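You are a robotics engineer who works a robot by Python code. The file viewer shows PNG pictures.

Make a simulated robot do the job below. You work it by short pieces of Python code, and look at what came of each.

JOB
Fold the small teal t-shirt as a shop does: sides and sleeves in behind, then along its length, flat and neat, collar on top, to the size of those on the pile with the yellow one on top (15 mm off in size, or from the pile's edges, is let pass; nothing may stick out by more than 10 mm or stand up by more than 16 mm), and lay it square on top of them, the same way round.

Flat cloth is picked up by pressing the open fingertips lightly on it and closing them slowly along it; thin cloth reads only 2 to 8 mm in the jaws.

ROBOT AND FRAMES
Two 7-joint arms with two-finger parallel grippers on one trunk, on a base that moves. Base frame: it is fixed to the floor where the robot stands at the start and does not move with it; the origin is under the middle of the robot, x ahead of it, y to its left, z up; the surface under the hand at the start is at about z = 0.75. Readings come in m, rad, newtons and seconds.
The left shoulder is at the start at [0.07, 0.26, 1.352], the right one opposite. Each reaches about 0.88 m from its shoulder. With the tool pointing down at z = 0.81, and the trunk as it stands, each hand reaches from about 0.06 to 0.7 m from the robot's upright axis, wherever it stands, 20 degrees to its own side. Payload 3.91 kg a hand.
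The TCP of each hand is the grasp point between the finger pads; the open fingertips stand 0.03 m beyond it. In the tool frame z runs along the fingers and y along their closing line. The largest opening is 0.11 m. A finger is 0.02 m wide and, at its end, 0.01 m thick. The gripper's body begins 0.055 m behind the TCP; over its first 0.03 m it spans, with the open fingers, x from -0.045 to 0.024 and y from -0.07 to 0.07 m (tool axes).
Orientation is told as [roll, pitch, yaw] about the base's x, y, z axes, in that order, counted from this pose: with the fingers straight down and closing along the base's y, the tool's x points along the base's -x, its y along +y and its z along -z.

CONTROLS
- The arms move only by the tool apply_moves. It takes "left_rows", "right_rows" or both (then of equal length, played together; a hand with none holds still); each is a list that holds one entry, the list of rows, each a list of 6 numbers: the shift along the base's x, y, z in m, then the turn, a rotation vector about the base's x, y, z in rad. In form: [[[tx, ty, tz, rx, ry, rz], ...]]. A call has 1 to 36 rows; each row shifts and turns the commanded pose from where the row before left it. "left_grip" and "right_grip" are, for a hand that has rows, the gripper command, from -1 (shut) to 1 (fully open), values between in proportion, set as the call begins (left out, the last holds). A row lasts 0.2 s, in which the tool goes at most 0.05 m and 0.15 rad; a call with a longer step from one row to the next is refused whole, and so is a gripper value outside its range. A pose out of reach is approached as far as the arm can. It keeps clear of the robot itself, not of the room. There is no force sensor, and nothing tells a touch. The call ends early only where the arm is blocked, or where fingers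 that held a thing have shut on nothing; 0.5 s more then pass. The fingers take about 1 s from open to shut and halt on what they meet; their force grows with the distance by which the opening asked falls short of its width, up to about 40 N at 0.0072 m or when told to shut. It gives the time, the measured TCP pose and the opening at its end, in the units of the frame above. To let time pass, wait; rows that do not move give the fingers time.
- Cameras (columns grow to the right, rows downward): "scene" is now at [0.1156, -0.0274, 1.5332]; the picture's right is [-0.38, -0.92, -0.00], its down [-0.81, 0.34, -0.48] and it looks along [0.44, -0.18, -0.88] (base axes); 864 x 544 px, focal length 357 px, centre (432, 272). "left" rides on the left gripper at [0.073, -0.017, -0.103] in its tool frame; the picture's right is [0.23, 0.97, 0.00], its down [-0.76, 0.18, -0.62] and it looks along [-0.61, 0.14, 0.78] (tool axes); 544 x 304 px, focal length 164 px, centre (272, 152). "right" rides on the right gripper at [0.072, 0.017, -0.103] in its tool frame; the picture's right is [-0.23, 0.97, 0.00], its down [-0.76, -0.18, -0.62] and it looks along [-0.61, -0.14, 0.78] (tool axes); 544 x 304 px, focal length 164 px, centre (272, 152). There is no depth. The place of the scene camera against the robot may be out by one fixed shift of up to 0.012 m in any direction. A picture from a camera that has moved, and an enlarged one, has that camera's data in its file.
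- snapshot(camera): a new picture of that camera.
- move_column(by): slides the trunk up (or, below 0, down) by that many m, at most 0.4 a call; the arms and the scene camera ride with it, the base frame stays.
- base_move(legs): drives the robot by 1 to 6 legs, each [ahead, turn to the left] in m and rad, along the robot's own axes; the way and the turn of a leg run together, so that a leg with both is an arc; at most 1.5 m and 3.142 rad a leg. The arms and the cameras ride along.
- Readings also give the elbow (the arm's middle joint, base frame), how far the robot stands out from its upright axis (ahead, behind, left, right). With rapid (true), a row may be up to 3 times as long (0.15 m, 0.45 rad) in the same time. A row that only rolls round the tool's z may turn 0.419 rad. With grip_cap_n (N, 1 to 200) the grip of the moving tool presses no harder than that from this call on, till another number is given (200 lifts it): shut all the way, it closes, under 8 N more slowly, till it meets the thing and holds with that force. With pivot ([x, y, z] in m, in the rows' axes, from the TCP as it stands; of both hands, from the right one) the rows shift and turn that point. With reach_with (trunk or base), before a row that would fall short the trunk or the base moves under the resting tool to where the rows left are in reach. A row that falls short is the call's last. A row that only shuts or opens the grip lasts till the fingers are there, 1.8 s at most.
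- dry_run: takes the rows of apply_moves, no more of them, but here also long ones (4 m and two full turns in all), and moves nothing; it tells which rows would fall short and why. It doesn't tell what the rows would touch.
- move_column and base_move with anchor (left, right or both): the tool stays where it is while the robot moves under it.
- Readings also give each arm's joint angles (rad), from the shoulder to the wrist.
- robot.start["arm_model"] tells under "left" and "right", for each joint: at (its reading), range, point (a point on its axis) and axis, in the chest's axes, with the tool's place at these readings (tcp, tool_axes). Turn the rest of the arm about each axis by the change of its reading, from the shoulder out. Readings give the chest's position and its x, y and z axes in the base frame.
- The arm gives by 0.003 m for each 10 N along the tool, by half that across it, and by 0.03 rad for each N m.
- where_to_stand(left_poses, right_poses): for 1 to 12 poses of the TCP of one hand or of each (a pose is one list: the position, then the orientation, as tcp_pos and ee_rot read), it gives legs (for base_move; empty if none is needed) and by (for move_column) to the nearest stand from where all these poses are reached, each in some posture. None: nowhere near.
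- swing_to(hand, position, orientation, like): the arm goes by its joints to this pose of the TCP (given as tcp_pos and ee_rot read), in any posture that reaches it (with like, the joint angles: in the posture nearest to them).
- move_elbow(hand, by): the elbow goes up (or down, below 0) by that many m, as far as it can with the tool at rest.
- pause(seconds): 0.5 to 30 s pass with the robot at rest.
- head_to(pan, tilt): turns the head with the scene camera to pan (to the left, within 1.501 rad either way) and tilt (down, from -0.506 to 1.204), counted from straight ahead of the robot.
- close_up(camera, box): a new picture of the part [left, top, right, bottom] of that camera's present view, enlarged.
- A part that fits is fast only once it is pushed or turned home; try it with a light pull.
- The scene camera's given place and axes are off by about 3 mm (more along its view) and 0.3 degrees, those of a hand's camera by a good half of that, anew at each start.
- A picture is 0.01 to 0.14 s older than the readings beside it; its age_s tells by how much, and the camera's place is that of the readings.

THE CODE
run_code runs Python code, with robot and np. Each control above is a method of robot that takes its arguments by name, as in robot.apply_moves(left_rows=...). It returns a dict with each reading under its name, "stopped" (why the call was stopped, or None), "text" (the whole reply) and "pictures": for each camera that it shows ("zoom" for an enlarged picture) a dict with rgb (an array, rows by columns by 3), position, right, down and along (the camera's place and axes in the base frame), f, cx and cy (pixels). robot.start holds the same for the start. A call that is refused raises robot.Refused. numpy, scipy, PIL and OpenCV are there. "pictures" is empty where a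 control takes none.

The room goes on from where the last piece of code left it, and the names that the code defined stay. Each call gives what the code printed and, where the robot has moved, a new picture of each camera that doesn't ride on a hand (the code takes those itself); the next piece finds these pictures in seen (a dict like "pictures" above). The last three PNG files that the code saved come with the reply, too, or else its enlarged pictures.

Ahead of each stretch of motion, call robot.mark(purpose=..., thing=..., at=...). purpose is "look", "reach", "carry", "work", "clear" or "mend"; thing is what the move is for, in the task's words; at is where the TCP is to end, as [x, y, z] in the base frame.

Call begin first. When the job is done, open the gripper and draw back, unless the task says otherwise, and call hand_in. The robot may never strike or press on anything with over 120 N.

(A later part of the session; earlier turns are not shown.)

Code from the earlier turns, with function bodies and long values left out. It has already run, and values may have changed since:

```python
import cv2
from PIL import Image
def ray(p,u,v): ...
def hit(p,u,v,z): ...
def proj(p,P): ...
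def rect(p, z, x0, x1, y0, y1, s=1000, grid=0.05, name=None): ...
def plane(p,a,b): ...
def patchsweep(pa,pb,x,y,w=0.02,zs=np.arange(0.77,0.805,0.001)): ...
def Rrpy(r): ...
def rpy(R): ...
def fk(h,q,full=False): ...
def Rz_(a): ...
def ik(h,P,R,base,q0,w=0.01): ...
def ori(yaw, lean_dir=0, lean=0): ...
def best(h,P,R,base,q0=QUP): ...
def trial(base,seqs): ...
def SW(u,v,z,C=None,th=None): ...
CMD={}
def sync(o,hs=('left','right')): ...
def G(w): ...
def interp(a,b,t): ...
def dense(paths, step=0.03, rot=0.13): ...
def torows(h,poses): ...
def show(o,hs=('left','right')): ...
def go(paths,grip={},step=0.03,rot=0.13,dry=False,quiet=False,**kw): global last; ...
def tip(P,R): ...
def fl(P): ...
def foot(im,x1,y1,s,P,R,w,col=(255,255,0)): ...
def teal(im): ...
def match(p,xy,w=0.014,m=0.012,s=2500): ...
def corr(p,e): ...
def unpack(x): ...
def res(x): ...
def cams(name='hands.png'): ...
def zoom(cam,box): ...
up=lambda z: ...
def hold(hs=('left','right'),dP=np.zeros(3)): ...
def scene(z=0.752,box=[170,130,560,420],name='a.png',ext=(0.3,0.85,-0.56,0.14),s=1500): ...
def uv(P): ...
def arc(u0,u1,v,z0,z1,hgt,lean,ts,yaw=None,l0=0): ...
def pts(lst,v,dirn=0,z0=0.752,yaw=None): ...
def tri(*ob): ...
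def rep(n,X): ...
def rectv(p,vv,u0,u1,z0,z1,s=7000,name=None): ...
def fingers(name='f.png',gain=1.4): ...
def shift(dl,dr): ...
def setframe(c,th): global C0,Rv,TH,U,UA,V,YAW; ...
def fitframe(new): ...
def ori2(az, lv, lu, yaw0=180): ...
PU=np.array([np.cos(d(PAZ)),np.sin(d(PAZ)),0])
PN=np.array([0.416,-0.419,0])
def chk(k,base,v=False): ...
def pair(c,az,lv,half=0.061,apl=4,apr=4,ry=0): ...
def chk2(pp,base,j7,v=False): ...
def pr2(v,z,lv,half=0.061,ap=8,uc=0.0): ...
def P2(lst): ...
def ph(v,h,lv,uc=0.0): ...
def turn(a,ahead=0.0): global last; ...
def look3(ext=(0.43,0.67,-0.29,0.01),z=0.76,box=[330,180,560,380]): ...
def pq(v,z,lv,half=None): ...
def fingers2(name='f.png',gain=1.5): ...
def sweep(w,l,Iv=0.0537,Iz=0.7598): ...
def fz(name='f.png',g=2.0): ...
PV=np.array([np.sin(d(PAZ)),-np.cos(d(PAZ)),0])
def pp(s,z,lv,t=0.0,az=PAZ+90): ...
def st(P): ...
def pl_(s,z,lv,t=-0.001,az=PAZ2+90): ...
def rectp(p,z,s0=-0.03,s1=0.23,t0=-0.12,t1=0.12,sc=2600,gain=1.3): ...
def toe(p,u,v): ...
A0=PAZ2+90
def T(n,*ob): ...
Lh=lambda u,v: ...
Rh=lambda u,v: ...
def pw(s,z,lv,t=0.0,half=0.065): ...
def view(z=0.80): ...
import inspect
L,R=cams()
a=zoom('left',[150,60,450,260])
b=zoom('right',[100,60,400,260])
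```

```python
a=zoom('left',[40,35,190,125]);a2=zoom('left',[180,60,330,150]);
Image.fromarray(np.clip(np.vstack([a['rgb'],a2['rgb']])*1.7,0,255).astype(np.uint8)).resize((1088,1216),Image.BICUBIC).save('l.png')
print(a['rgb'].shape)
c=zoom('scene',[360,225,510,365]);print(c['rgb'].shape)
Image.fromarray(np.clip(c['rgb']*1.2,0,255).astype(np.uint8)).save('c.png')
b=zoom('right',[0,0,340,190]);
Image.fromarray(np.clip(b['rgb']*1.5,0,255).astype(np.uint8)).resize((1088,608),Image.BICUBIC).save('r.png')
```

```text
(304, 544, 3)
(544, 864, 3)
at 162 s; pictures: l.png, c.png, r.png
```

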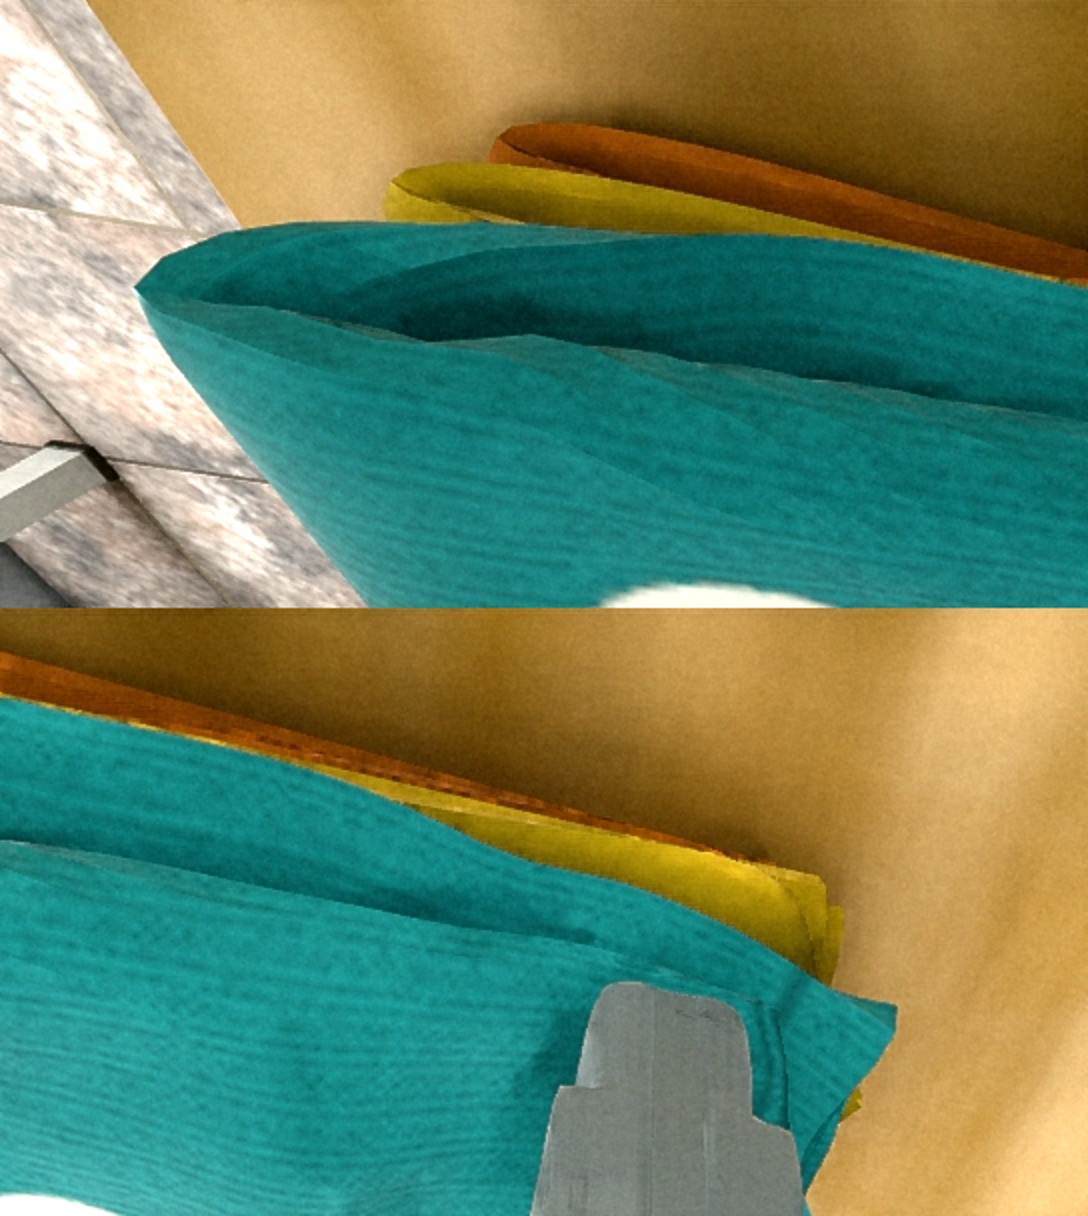

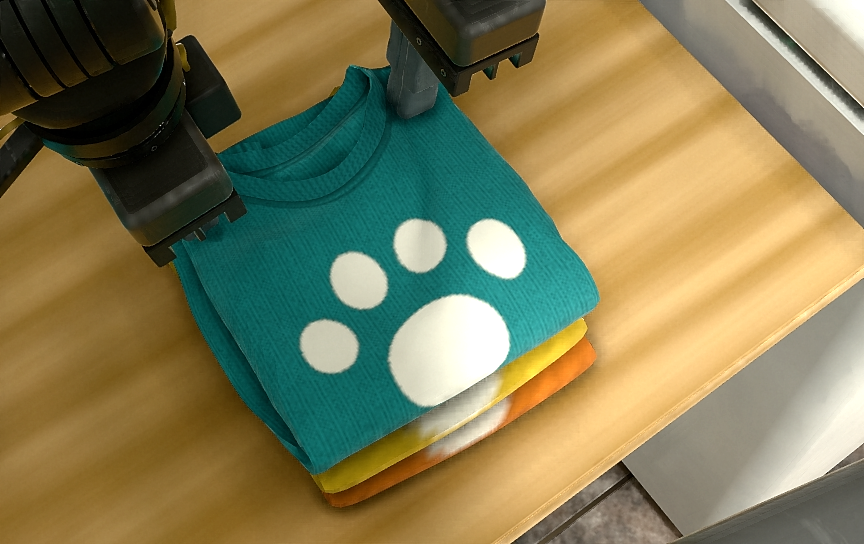

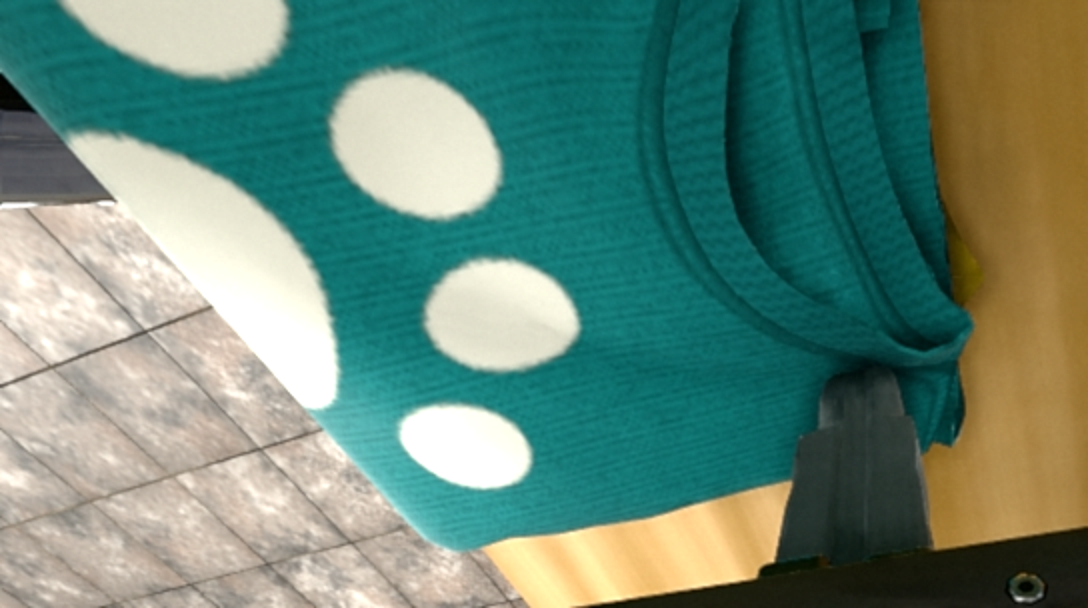

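```python
T('near-left teal corner',(c,316,476),(a,137/2,289/2))
T('near-left yellow corner top',(c,325,490),(a,392/2,182/2))
T('near-left orange corner',(c,337,505),(a,500/2,135/2))
T('toe2',(c,358,280),(b,415/2,144/2))
T('toe3',(c,420,245),(b,502/2,314/2))
T('toe4',(c,496,248),(b,465/2,446/2))
T('toe1',(c,329,346),(L,254/1.75,231/1.75))
T('toe2',(c,358,280),(L,322/1.75,271/1.75))
T('collar tip R',(c,351,67),(b,972/2,320/2))
T('near right corner',(c,599,300),(b,450/2,550/2))
T('yellow collar tip R',(c,336,87),(b,982/2,268/2))
```

```text
near-left teal corner [  8. -82.] z 0.8140 miss 1.5
near-left yellow corner top [  8. -80.] z 0.7824 miss 0.0
near-left orange corner [  5. -77.] z 0.7603 miss 0.5
toe2 [ 81. -16.] z 0.8117 miss 0.1
toe3 [80. 20.] z 0.8130 miss 0.1
toe4 [56. 48.] z 0.8200 miss 0.4
toe1 [ 56. -47.] z 0.8179 miss 0.9
toe2 [ 80. -16.] z 0.8112 miss 1.3
collar tip R [192.  47.] z 0.8066 miss 0.4
near right corner [12. 83.] z 0.8042 miss 2.8
yellow collar tip R [199.  40.] z 0.7837 miss 0.7
at 162 s; pictures: none, as the robot has not moved
```

```python
print(st(c['position']),c['position'])
d=zoom('scene',[365,270,445,360]);print(d['rgb'].shape)
Image.fromarray(np.clip(d['rgb']*1.8,0,255).astype(np.uint8)).resize((1728,1088),Image.BICUBIC).crop((300,0,1400,1088)).save('d.png')
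Image.fromarray(rectp(d,0.797,gain=1.6)).save('a.png')
```

```text
[-0.1694 -0.1442] [ 0.26917864 -0.25184637  1.43145199]
(544, 864, 3)
at 162 s; pictures: d.png, a.png
```

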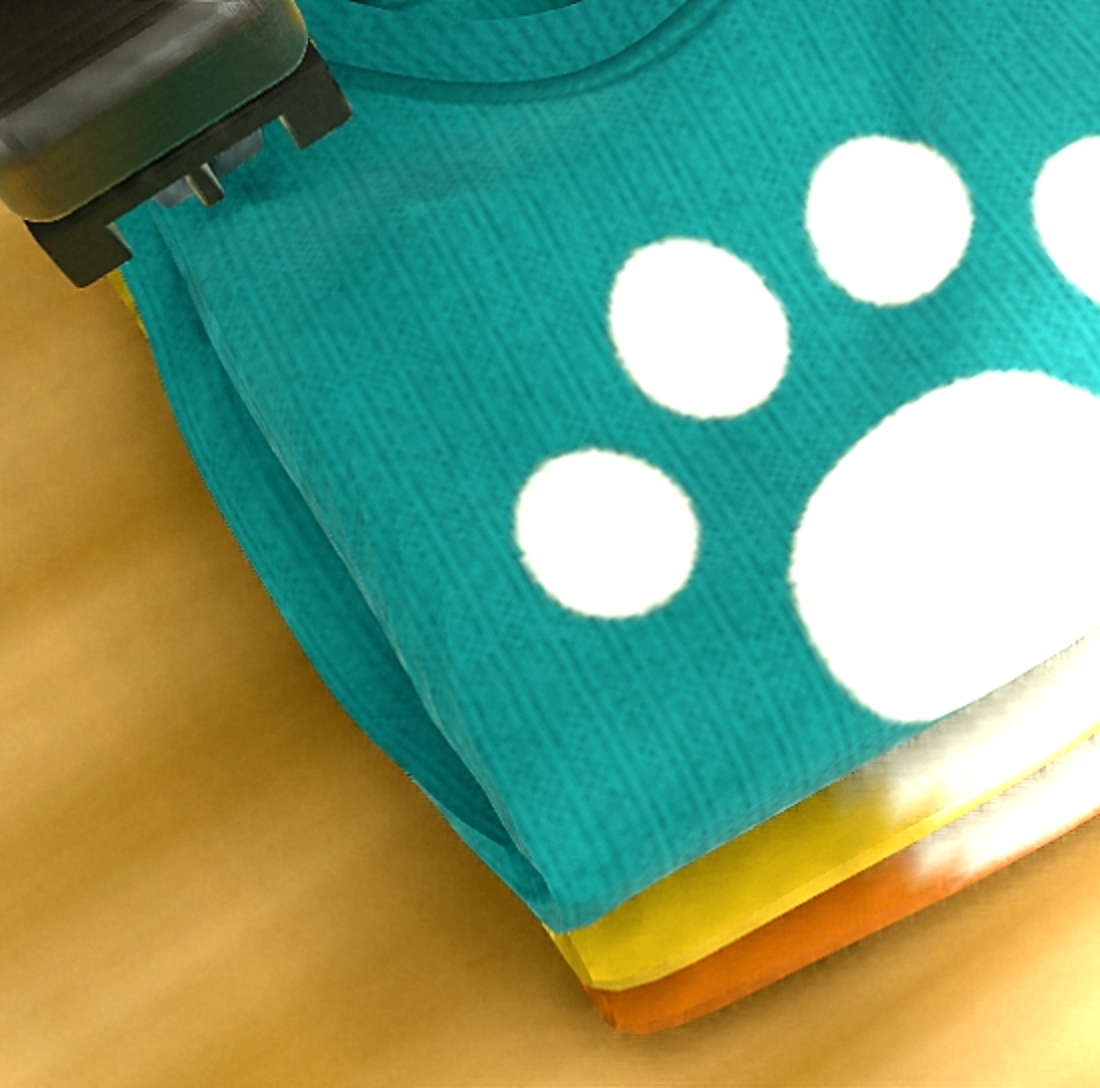

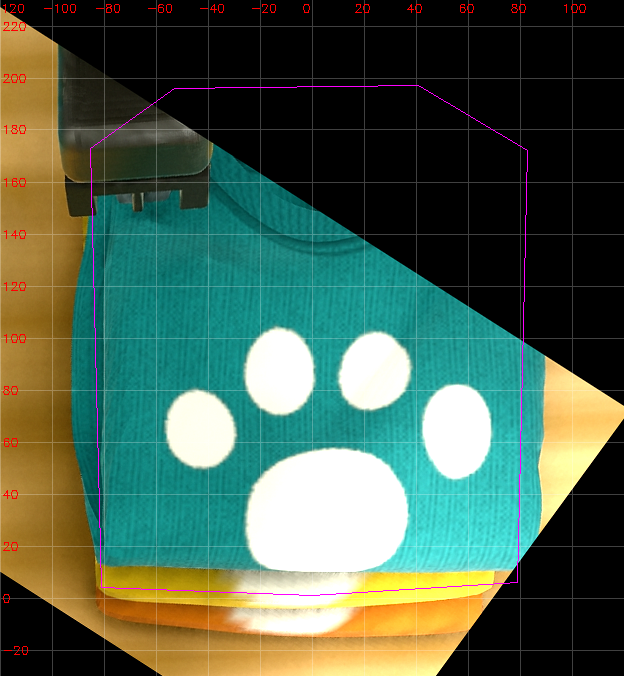

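```python
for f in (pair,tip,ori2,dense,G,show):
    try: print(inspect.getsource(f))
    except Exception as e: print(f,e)
def hp(h,s,t,z,lean=8,lv=0):
    # fingertip-centre pose of one hand in the pile frame
    half=0.065
    tc=t+half if h=='left' else t-half
    return pair(PN+s*PU+tc*PV+up(z),A0,lv,half,lean,lean,180)[h]
for h,t in (('left',-0.065),('right',0.065)):
    P,R=hp(h,0.16,t,0.7995);print(h,P,CMD[h][0],st(P+0.03*R[:,2]),(P+0.03*R[:,2])[2])
path={'left':[hp('left',0.16,-0.065,0.815),hp('left',0.15,-0.075,0.835,10),hp('left',0.10,-0.112,0.835,15),hp('left',0.088,-0.115,0.815,15),hp('left',0.088,-0.113,0.7865,15),hp('left',0.088,-0.088,0.7865,15)],
      'right':[hp('right',0.16,0.065,0.815),hp('right',0.15,0.075,0.835,8),hp('right',0.10,0.108,0.835,8),hp('right',0.08,0.110,0.815,8),hp('right',0.08,0.108,0.795,8),hp('right',0.08,0.095,0.795,8)]}
go(path,dry=True)
```

```text
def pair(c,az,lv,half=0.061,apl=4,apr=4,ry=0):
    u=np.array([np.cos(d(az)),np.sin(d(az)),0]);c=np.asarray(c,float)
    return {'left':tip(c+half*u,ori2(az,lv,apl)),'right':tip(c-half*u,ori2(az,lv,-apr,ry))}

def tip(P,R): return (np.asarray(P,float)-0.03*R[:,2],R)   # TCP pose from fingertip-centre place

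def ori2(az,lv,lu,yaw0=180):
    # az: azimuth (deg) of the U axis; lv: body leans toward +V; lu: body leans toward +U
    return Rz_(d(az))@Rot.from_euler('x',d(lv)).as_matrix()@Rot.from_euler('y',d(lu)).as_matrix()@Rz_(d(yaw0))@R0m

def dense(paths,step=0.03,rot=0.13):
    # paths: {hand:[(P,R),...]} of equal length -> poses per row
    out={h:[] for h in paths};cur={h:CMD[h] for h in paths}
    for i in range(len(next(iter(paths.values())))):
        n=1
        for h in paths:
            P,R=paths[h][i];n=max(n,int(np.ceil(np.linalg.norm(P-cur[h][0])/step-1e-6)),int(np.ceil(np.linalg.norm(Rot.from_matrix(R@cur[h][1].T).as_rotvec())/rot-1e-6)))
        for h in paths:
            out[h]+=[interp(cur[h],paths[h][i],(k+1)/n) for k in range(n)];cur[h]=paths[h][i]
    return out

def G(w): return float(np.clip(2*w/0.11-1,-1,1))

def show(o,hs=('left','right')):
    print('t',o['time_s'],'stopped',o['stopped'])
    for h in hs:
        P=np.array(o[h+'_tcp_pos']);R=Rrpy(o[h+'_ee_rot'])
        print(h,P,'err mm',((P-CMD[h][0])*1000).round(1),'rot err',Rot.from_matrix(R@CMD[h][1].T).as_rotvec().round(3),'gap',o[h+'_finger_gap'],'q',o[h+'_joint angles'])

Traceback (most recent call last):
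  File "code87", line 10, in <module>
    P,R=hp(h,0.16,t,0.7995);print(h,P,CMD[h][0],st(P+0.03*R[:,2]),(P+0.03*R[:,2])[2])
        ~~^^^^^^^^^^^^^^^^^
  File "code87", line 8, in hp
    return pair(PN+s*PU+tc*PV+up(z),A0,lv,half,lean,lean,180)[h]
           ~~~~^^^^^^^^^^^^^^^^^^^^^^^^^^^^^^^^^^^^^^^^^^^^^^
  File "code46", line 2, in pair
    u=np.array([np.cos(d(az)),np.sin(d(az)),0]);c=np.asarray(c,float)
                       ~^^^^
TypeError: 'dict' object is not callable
at 162 s; pictures: none, as the robot has not moved
```

```python
zl=d; d=np.radians
for h,t in (('left',-0.065),('right',0.065)):
    P_,R_=hp(h,0.16,t,0.7995);print(h,P_,CMD[h][0],st(P_+0.03*R_[:,2]),(P_+0.03*R_[:,2])[2])
path={'left':[hp('left',0.16,-0.065,0.815),hp('left',0.15,-0.075,0.835,10),hp('left',0.10,-0.112,0.835,15),hp('left',0.088,-0.115,0.815,15),hp('left',0.088,-0.113,0.7865,15),hp('left',0.088,-0.088,0.7865,15)],
      'right':[hp('right',0.16,0.065,0.815),hp('right',0.15,0.075,0.835,8),hp('right',0.10,0.108,0.835,8),hp('right',0.08,0.110,0.815,8),hp('right',0.08,0.108,0.795,8),hp('right',0.08,0.095,0.795,8)]}
go(path,dry=True)
print(path['right'][3][0])
```

```text
left [ 0.58430999 -0.37364635  0.82920804] [ 0.58430999 -0.37364635  0.82920804] [ 0.16  -0.065] 0.7995
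right [ 0.56433826 -0.51054763  0.82920804] [ 0.56433826 -0.51054763  0.82920804] [0.16  0.065] 0.7995
8 rows; every row is in reach
[ 0.47868017 -0.54352779  0.84470804]
at 162 s; pictures: scene
```

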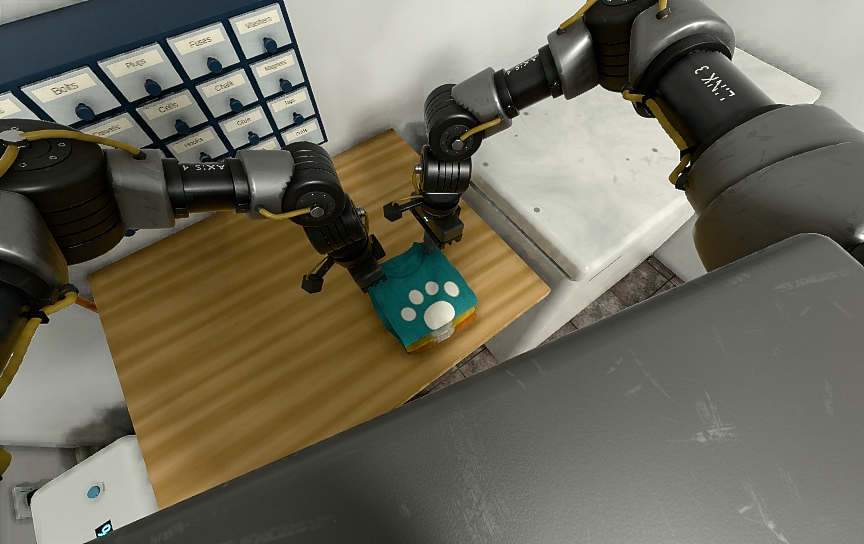

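```python
robot.mark(purpose="reach",thing="small teal t-shirt",at=[float(x) for x in hp('left',0.088,-0.115,0.81,15)[0]])
go({'left':[hp('left',0.16,-0.065,0.826)],'right':[hp('right',0.16,0.065,0.826)]},quiet=True)
go({'left':[hp('left',0.14,-0.085,0.835,11),hp('left',0.10,-0.113,0.830,15),hp('left',0.088,-0.116,0.812,15)],
    'right':[hp('right',0.14,0.085,0.835,8),hp('right',0.095,0.110,0.830,8),hp('right',0.08,0.112,0.812,8)]},grip={'left':0.028,'right':0.035},step=0.04)
c=view(0.805)
L,R=cams()
```

```text
t 164.9 stopped None
left [ 0.5208 -0.3093  0.8411] err mm [-0.1 -0.1  0.1] rot err [ 0.004  0.002 -0.001] gap 0.0279 q [1.412, 0.126, -1.965, 1.97, -0.99, -0.4, 1.915]
right [ 0.4777 -0.5455  0.8417] err mm [-0.7  0.  -0. ] rot err [ 0.002  0.002 -0.   ] gap 0.035 q [1.532, 0.663, -2.121, 2.053, -0.934, -0.22, -2.026]
at 165 s; pictures: scene, c.png, a.png, hands.png
```

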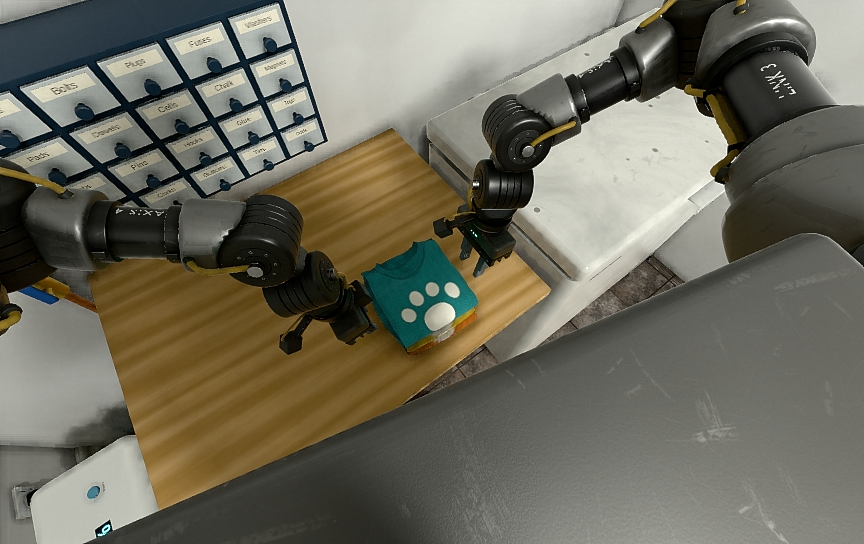

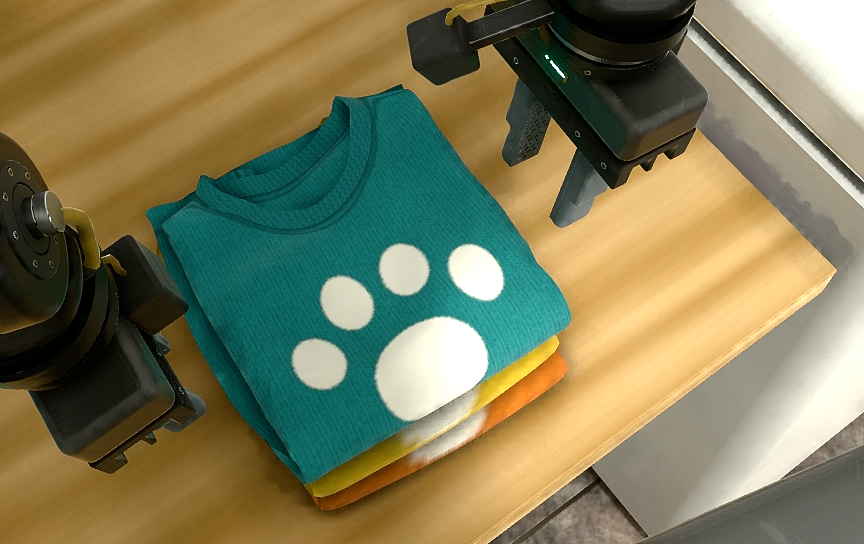

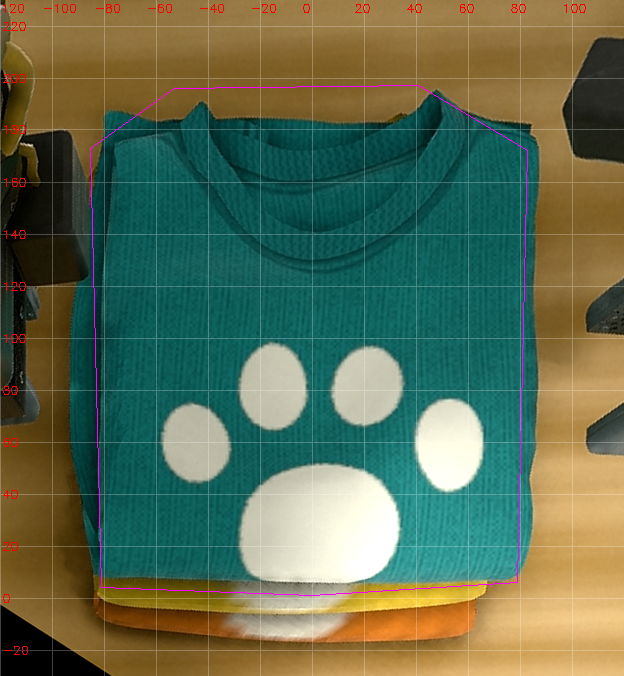

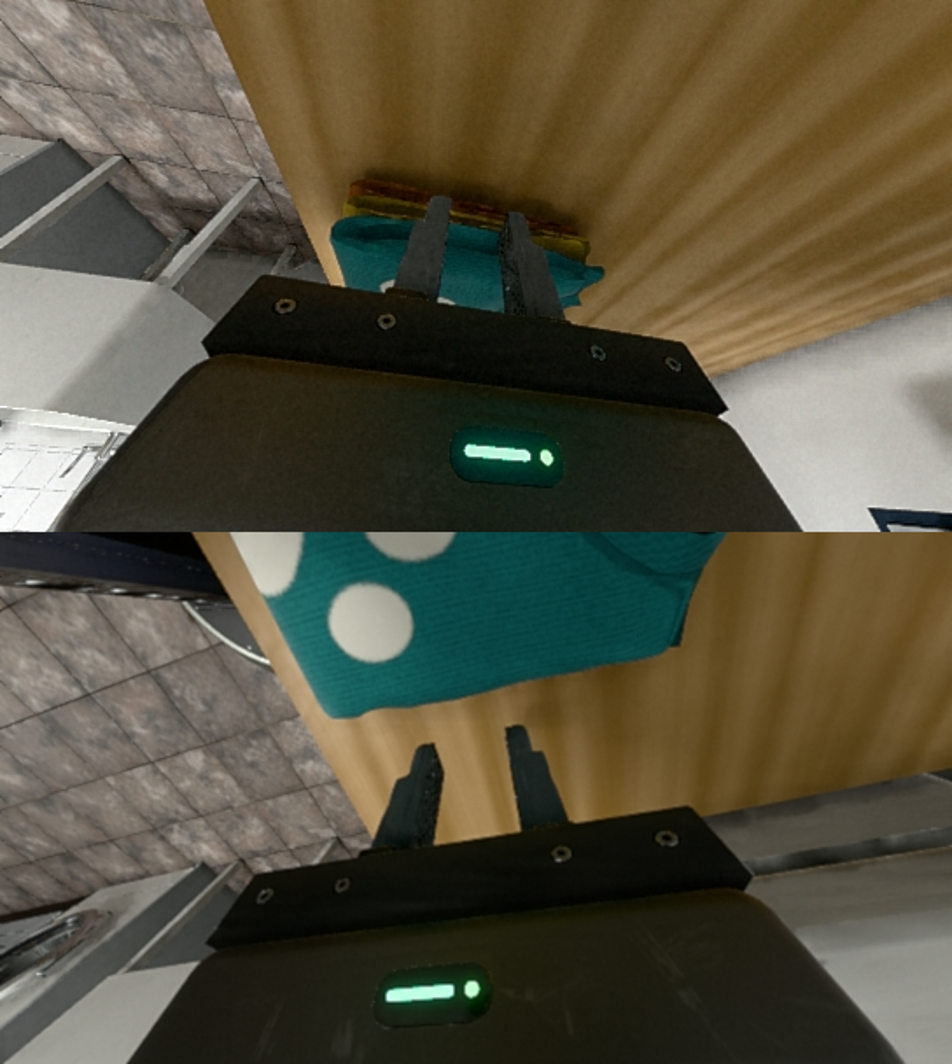

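```python
a=zoom('left',[180,90,355,188])
Image.fromarray(np.clip(a['rgb']*2.0,0,255).astype(np.uint8)).resize((1632,912),Image.BICUBIC).save('l.png')
print(st(a['position']),a['position'][2])
def side(p,t,s0=-0.02,s1=0.22,z0=0.745,z1=0.84,sc=6000,gain=2.0):
    H=int((z1-z0)*sc);W=int((s1-s0)*sc)
    zs=z1-(np.arange(H)+.5)/sc;ss=s0+(np.arange(W)+.5)/sc
    P=PN+t*PV+ss[None,:,None]*PU+zs[:,None,None]*np.array([0,0,1.])
    m=proj(p,P).astype(np.float32)-.5
    im=cv2.remap(np.ascontiguousarray(p['rgb']),m[...,0],m[...,1],cv2.INTER_CUBIC);im=np.clip(im*float(gain),0,255).astype(np.uint8);ov=im.copy()
    for z_ in np.arange(0.75,z1,0.01):
        r=int((z1-z_)*sc);cv2.line(ov,(0,r),(W,r),(255,255,255),1)
        for q in (im,ov): cv2.putText(q,'%d'%round(z_*1000),(2,r+4),0,0.5,(255,0,0),1)
    for s_ in np.arange(0,s1,0.02):
        cc=int((s_-s0)*sc);cv2.line(ov,(cc,0),(cc,H),(255,255,255),1)
        for q in (im,ov): cv2.putText(q,'%d'%round(s_*1000),(cc-10,12),0,0.5,(255,0,0),1)
    return cv2.addWeighted(im,0.75,ov,0.25,0)
Image.fromarray(np.vstack([side(a,-0.082),side(a,-0.092)])).save('s.png'); print(PN)
```

```text
[ 0.0701 -0.2216] 0.9216718038181877
[ 0.416 -0.419  0.   ]
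at 165 s; pictures: l.png, s.png
```

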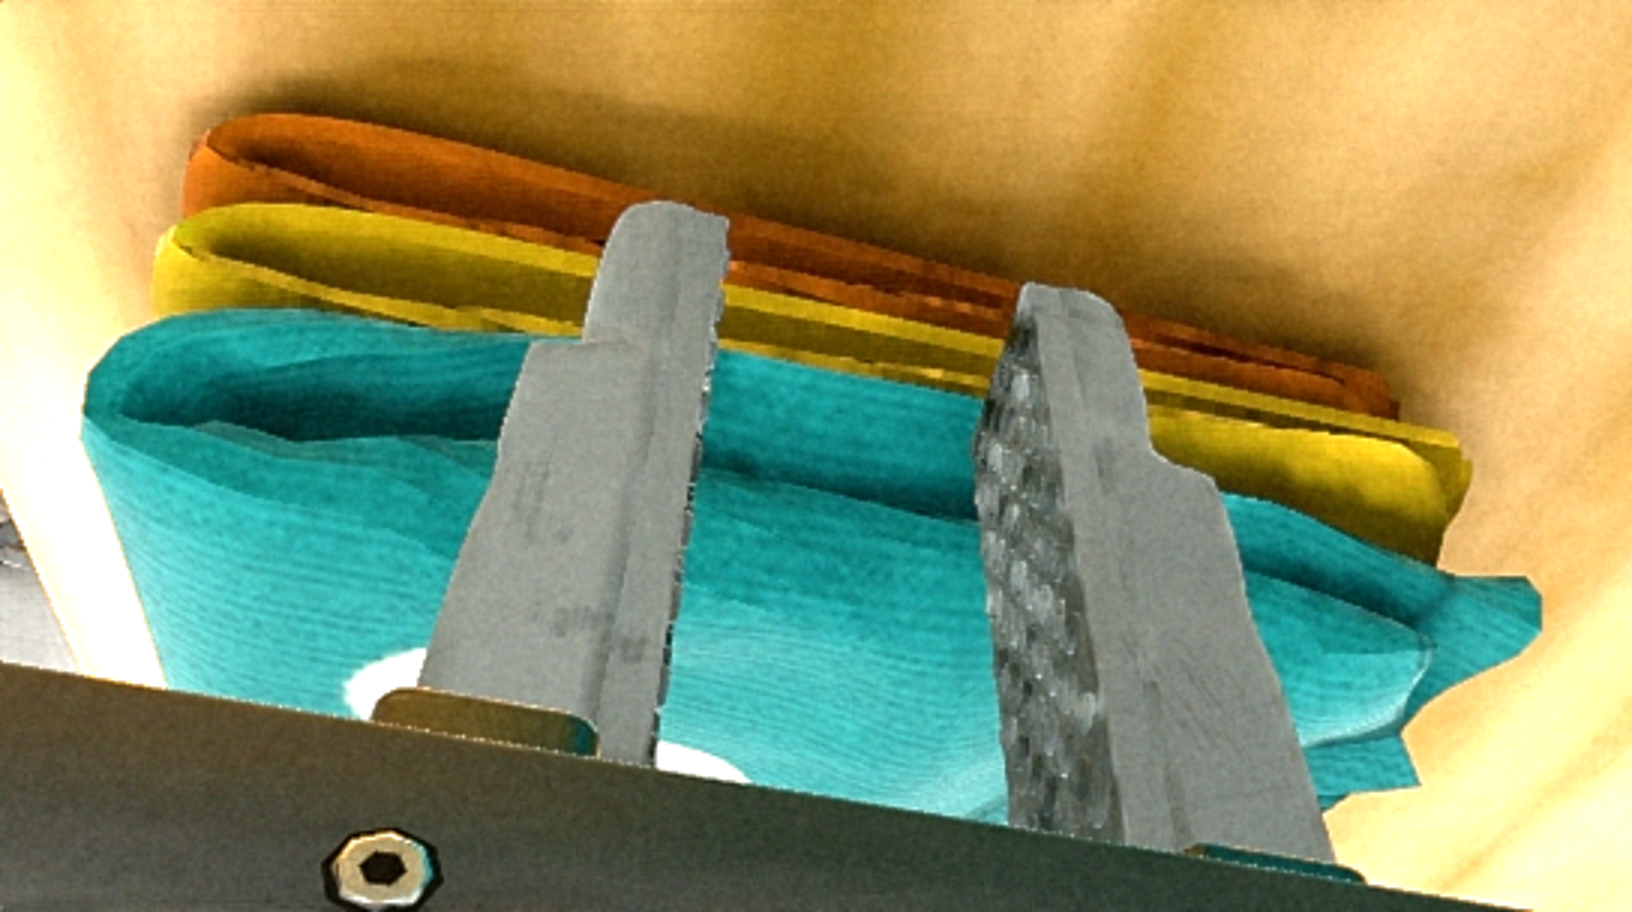

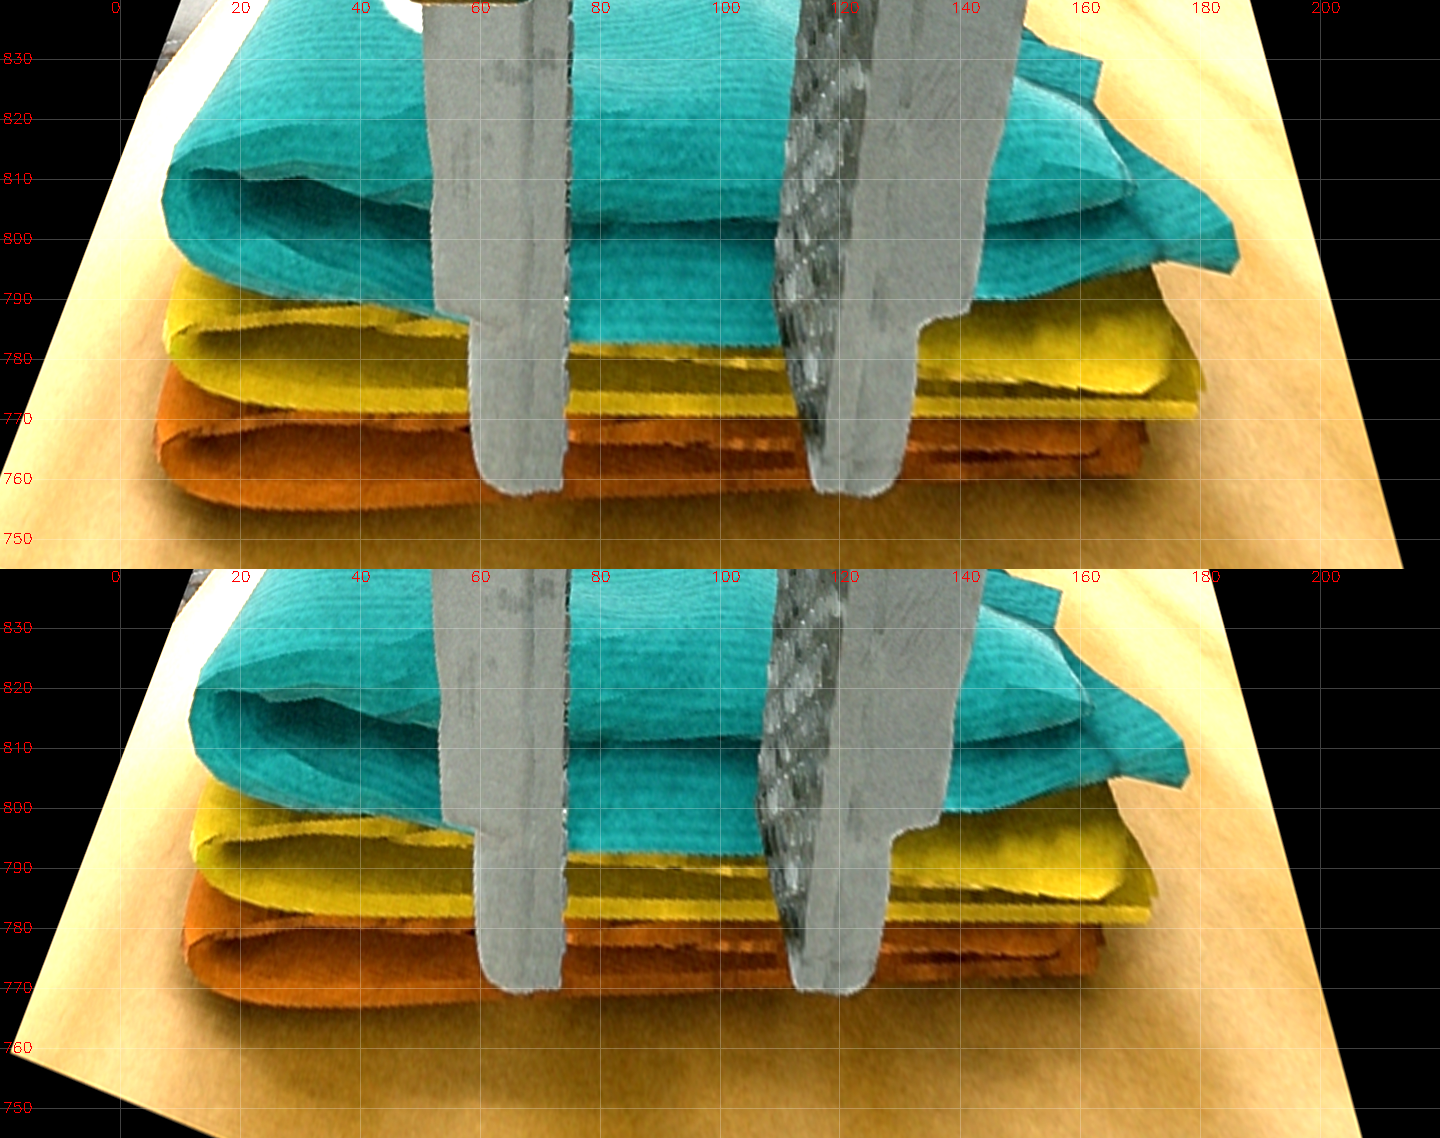

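```python
robot.mark(purpose="work",thing="small teal t-shirt",at=[float(x) for x in hp('left',0.088,-0.089,0.7878,15)[0]])
go({'left':[hp('left',0.086,-0.112,0.792,15),hp('left',0.086,-0.104,0.7878,15),hp('left',0.086,-0.099,0.7878,15),hp('left',0.086,-0.094,0.7878,15),hp('left',0.086,-0.089,0.7878,15)],
    'right':[hp('right',0.08,0.106,0.794,8),hp('right',0.08,0.097,0.7895,8),hp('right',0.08,0.093,0.7895,8),hp('right',0.08,0.0915,0.7895,8),hp('right',0.08,0.0915,0.7895,8)]})
c=view(0.80)
a=zoom('left',[160,70,370,188])
Image.fromarray(side(a,-0.082)).save('s.png')
```

```text
t 166.4 stopped None
left [ 0.5152 -0.3359  0.8176] err mm [ 0.1 -0.2  0.8] rot err [0.005 0.001 0.001] gap 0.0279 q [1.354, 0.059, -1.969, 1.852, -0.972, -0.403, 1.866]
right [ 0.4809 -0.5248  0.8194] err mm [-0.5  0.4  0.2] rot err [ 0.002  0.002 -0.   ] gap 0.035 q [1.471, 0.602, -2.115, 2.012, -0.915, -0.262, -2.011]
at 166 s; pictures: scene, c.png, a.png, s.png
```

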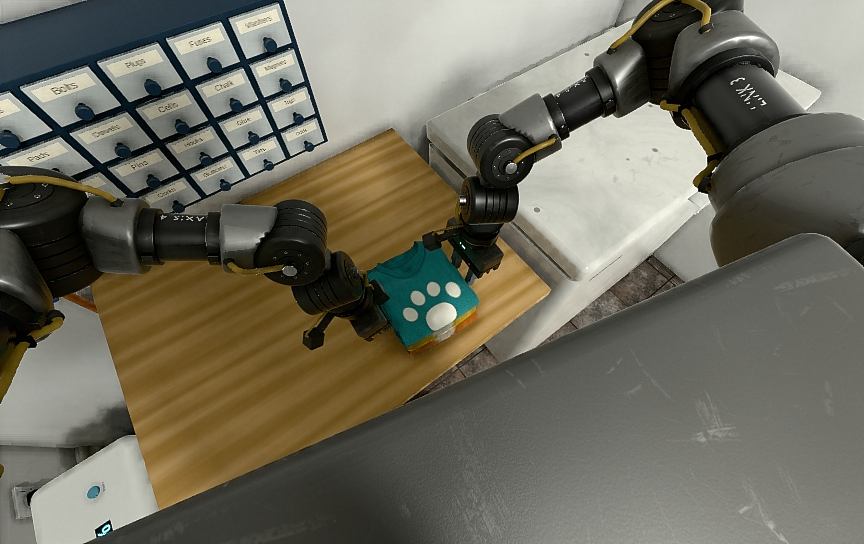

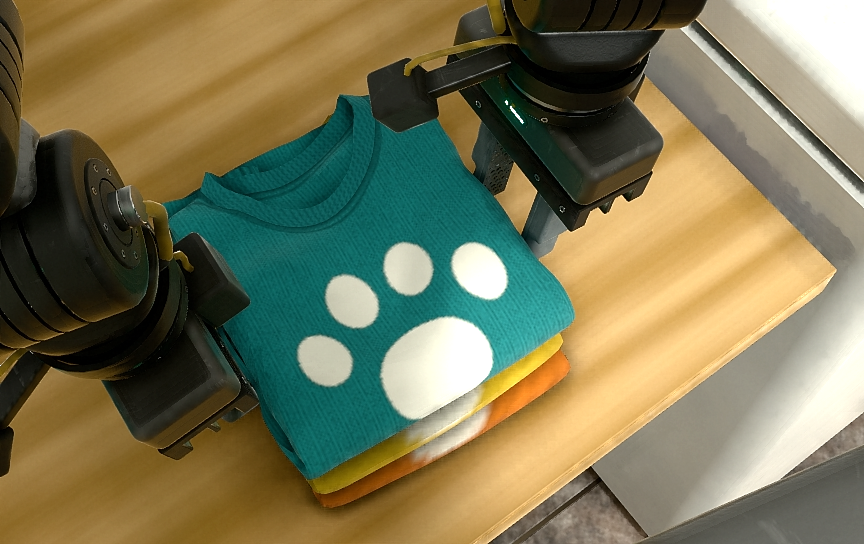

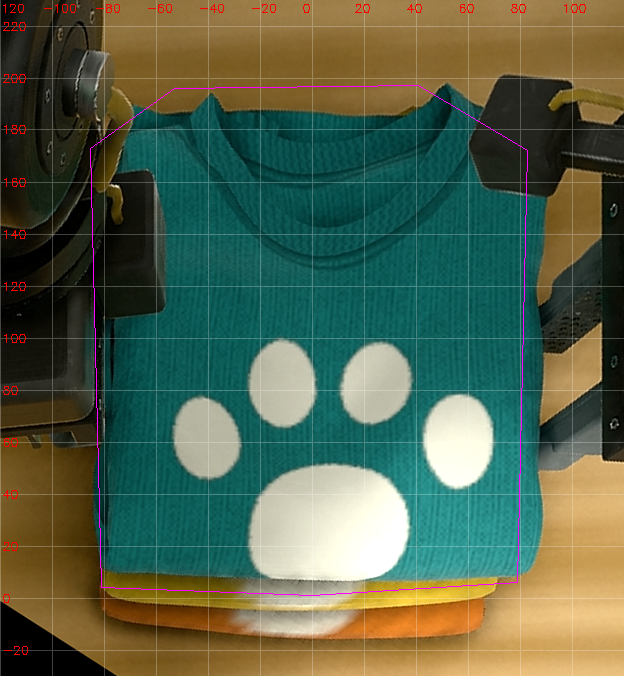

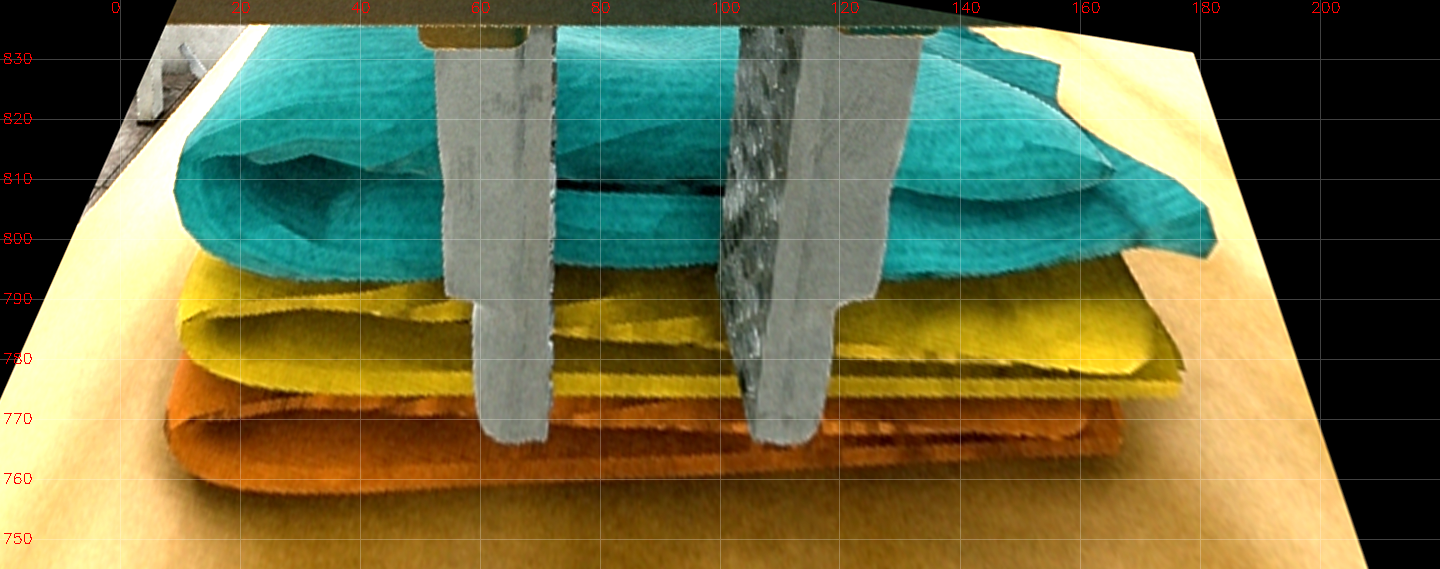

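```python
robot.mark(purpose="reach",thing="small teal t-shirt",at=[float(x) for x in hp('left',0.035,-0.10,0.84,10)[0]])
go({'left':[hp('left',0.086,-0.098,0.7895,15),hp('left',0.084,-0.108,0.80,15),hp('left',0.05,-0.105,0.84,12)],
    'right':[hp('right',0.08,0.099,0.791,8),hp('right',0.078,0.106,0.80,8),hp('right',0.05,0.10,0.84,8)]},step=0.035)
c=view(0.80)
a=zoom('left',[160,70,390,199])
Image.fromarray(side(a,-0.080)).save('s.png')
```

```text
t 167.7 stopped None
left [ 0.4817 -0.3154  0.8692] err mm [ 0.2  0.7 -0.1] rot err [-0.001  0.002  0.001] gap 0.0279 q [1.466, 0.007, -1.936, 2.061, -1.11, -0.384, 2.157]
right [ 0.4499 -0.5294  0.8699] err mm [-0.5 -0.1  0.2] rot err [ 0. -0. -0.] gap 0.035 q [1.588, 0.67, -2.121, 2.215, -0.976, -0.262, -1.887]
at 168 s; pictures: scene, c.png, a.png, s.png
```

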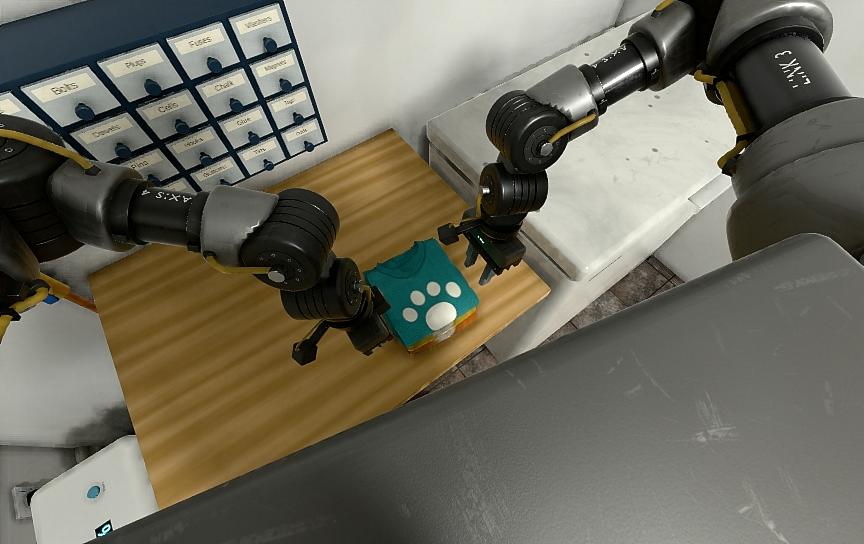

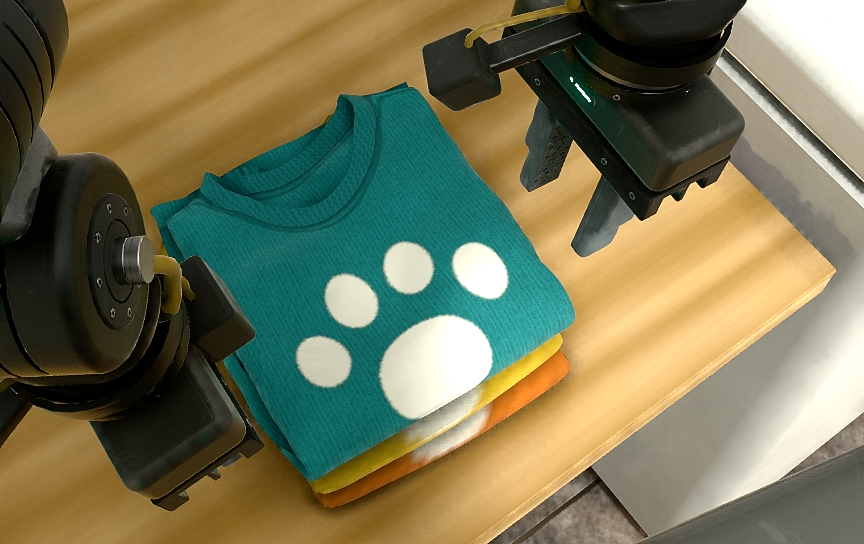

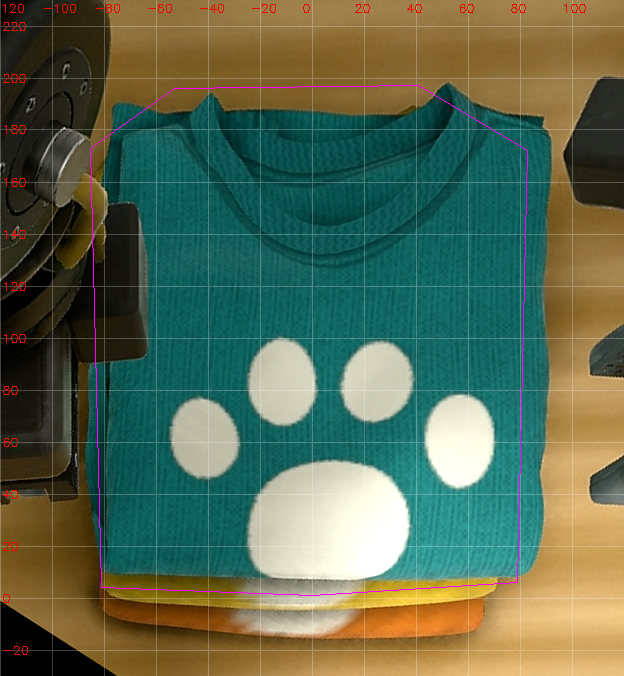

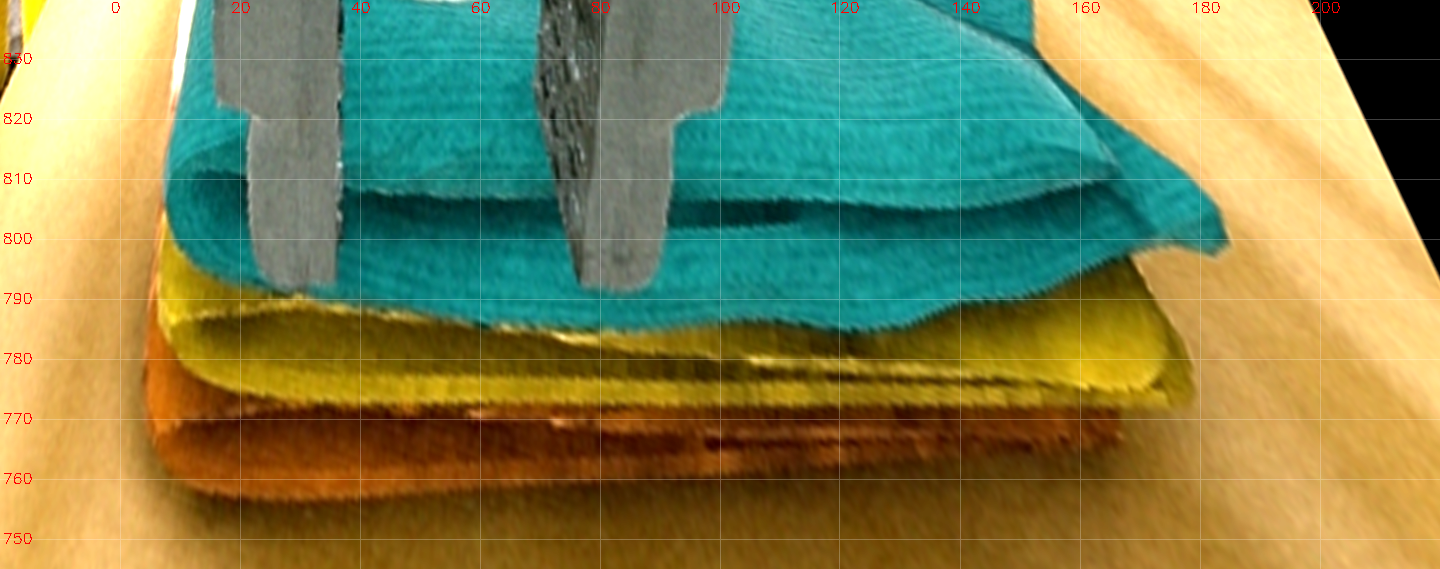

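```python
L,R=cams()
b=zoom('right',[100,0,440,190])
def sweep(pA,pB,s0,s1,t0,t1,zs,sc=2000,win=15):
    H=int((s1-s0)*sc);W=int((t1-t0)*sc)
    ss=s1-(np.arange(H)+.5)/sc;ts=t0+(np.arange(W)+.5)/sc
    out=[]
    for z in zs:
        P=PN+up(z)+ss[:,None,None]*PU+ts[None,:,None]*PV
        ims=[]
        for p in (pA,pB):
            m=proj(p,P).astype(np.float32)-.5
            ims.append(cv2.remap(np.ascontiguousarray(p['rgb']),m[...,0],m[...,1],cv2.INTER_LINEAR))
        out.append(ims)
    return out
def blobs(p):
    im=p['rgb'].astype(float);m=(im.min(2)>0.72*im.max(2))&(im.max(2)>110)
    n,lab,stt,cen=cv2.connectedComponentsWithStats(m.astype(np.uint8))
    return [(int(stt[i,4]),(cen[i]+.5).round(1)) for i in range(1,n) if stt[i,4]>300]
print(blobs(c));print(blobs(b))
Image.fromarray(np.clip(b['rgb']*1.3,0,255).astype(np.uint8)).resize((1088,608),Image.BICUBIC).save('r.png')
```

```text
[(59559, array([772.3, 288.1])), (2094, array([408.2, 267.7])), (2392, array([480.4, 270.6])), (2257, array([351.2, 301.2])), (9672, array([436.1, 371.5])), (2221, array([323.8, 361.5])), (1104, array([454.2, 435.7])), (517, array([566.1, 521.7]))]
[(4783, array([186.4,  39.1])), (3101, array([291.6,  26.5])), (29516, array([ 82.8, 199. ])), (2887, array([257.1, 100.2])), (1226, array([ 13.4, 180.8])), (538, array([172.2, 183.4])), (440, array([101.7, 298.4]))]
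at 168 s; pictures: hands.png, r.png
```

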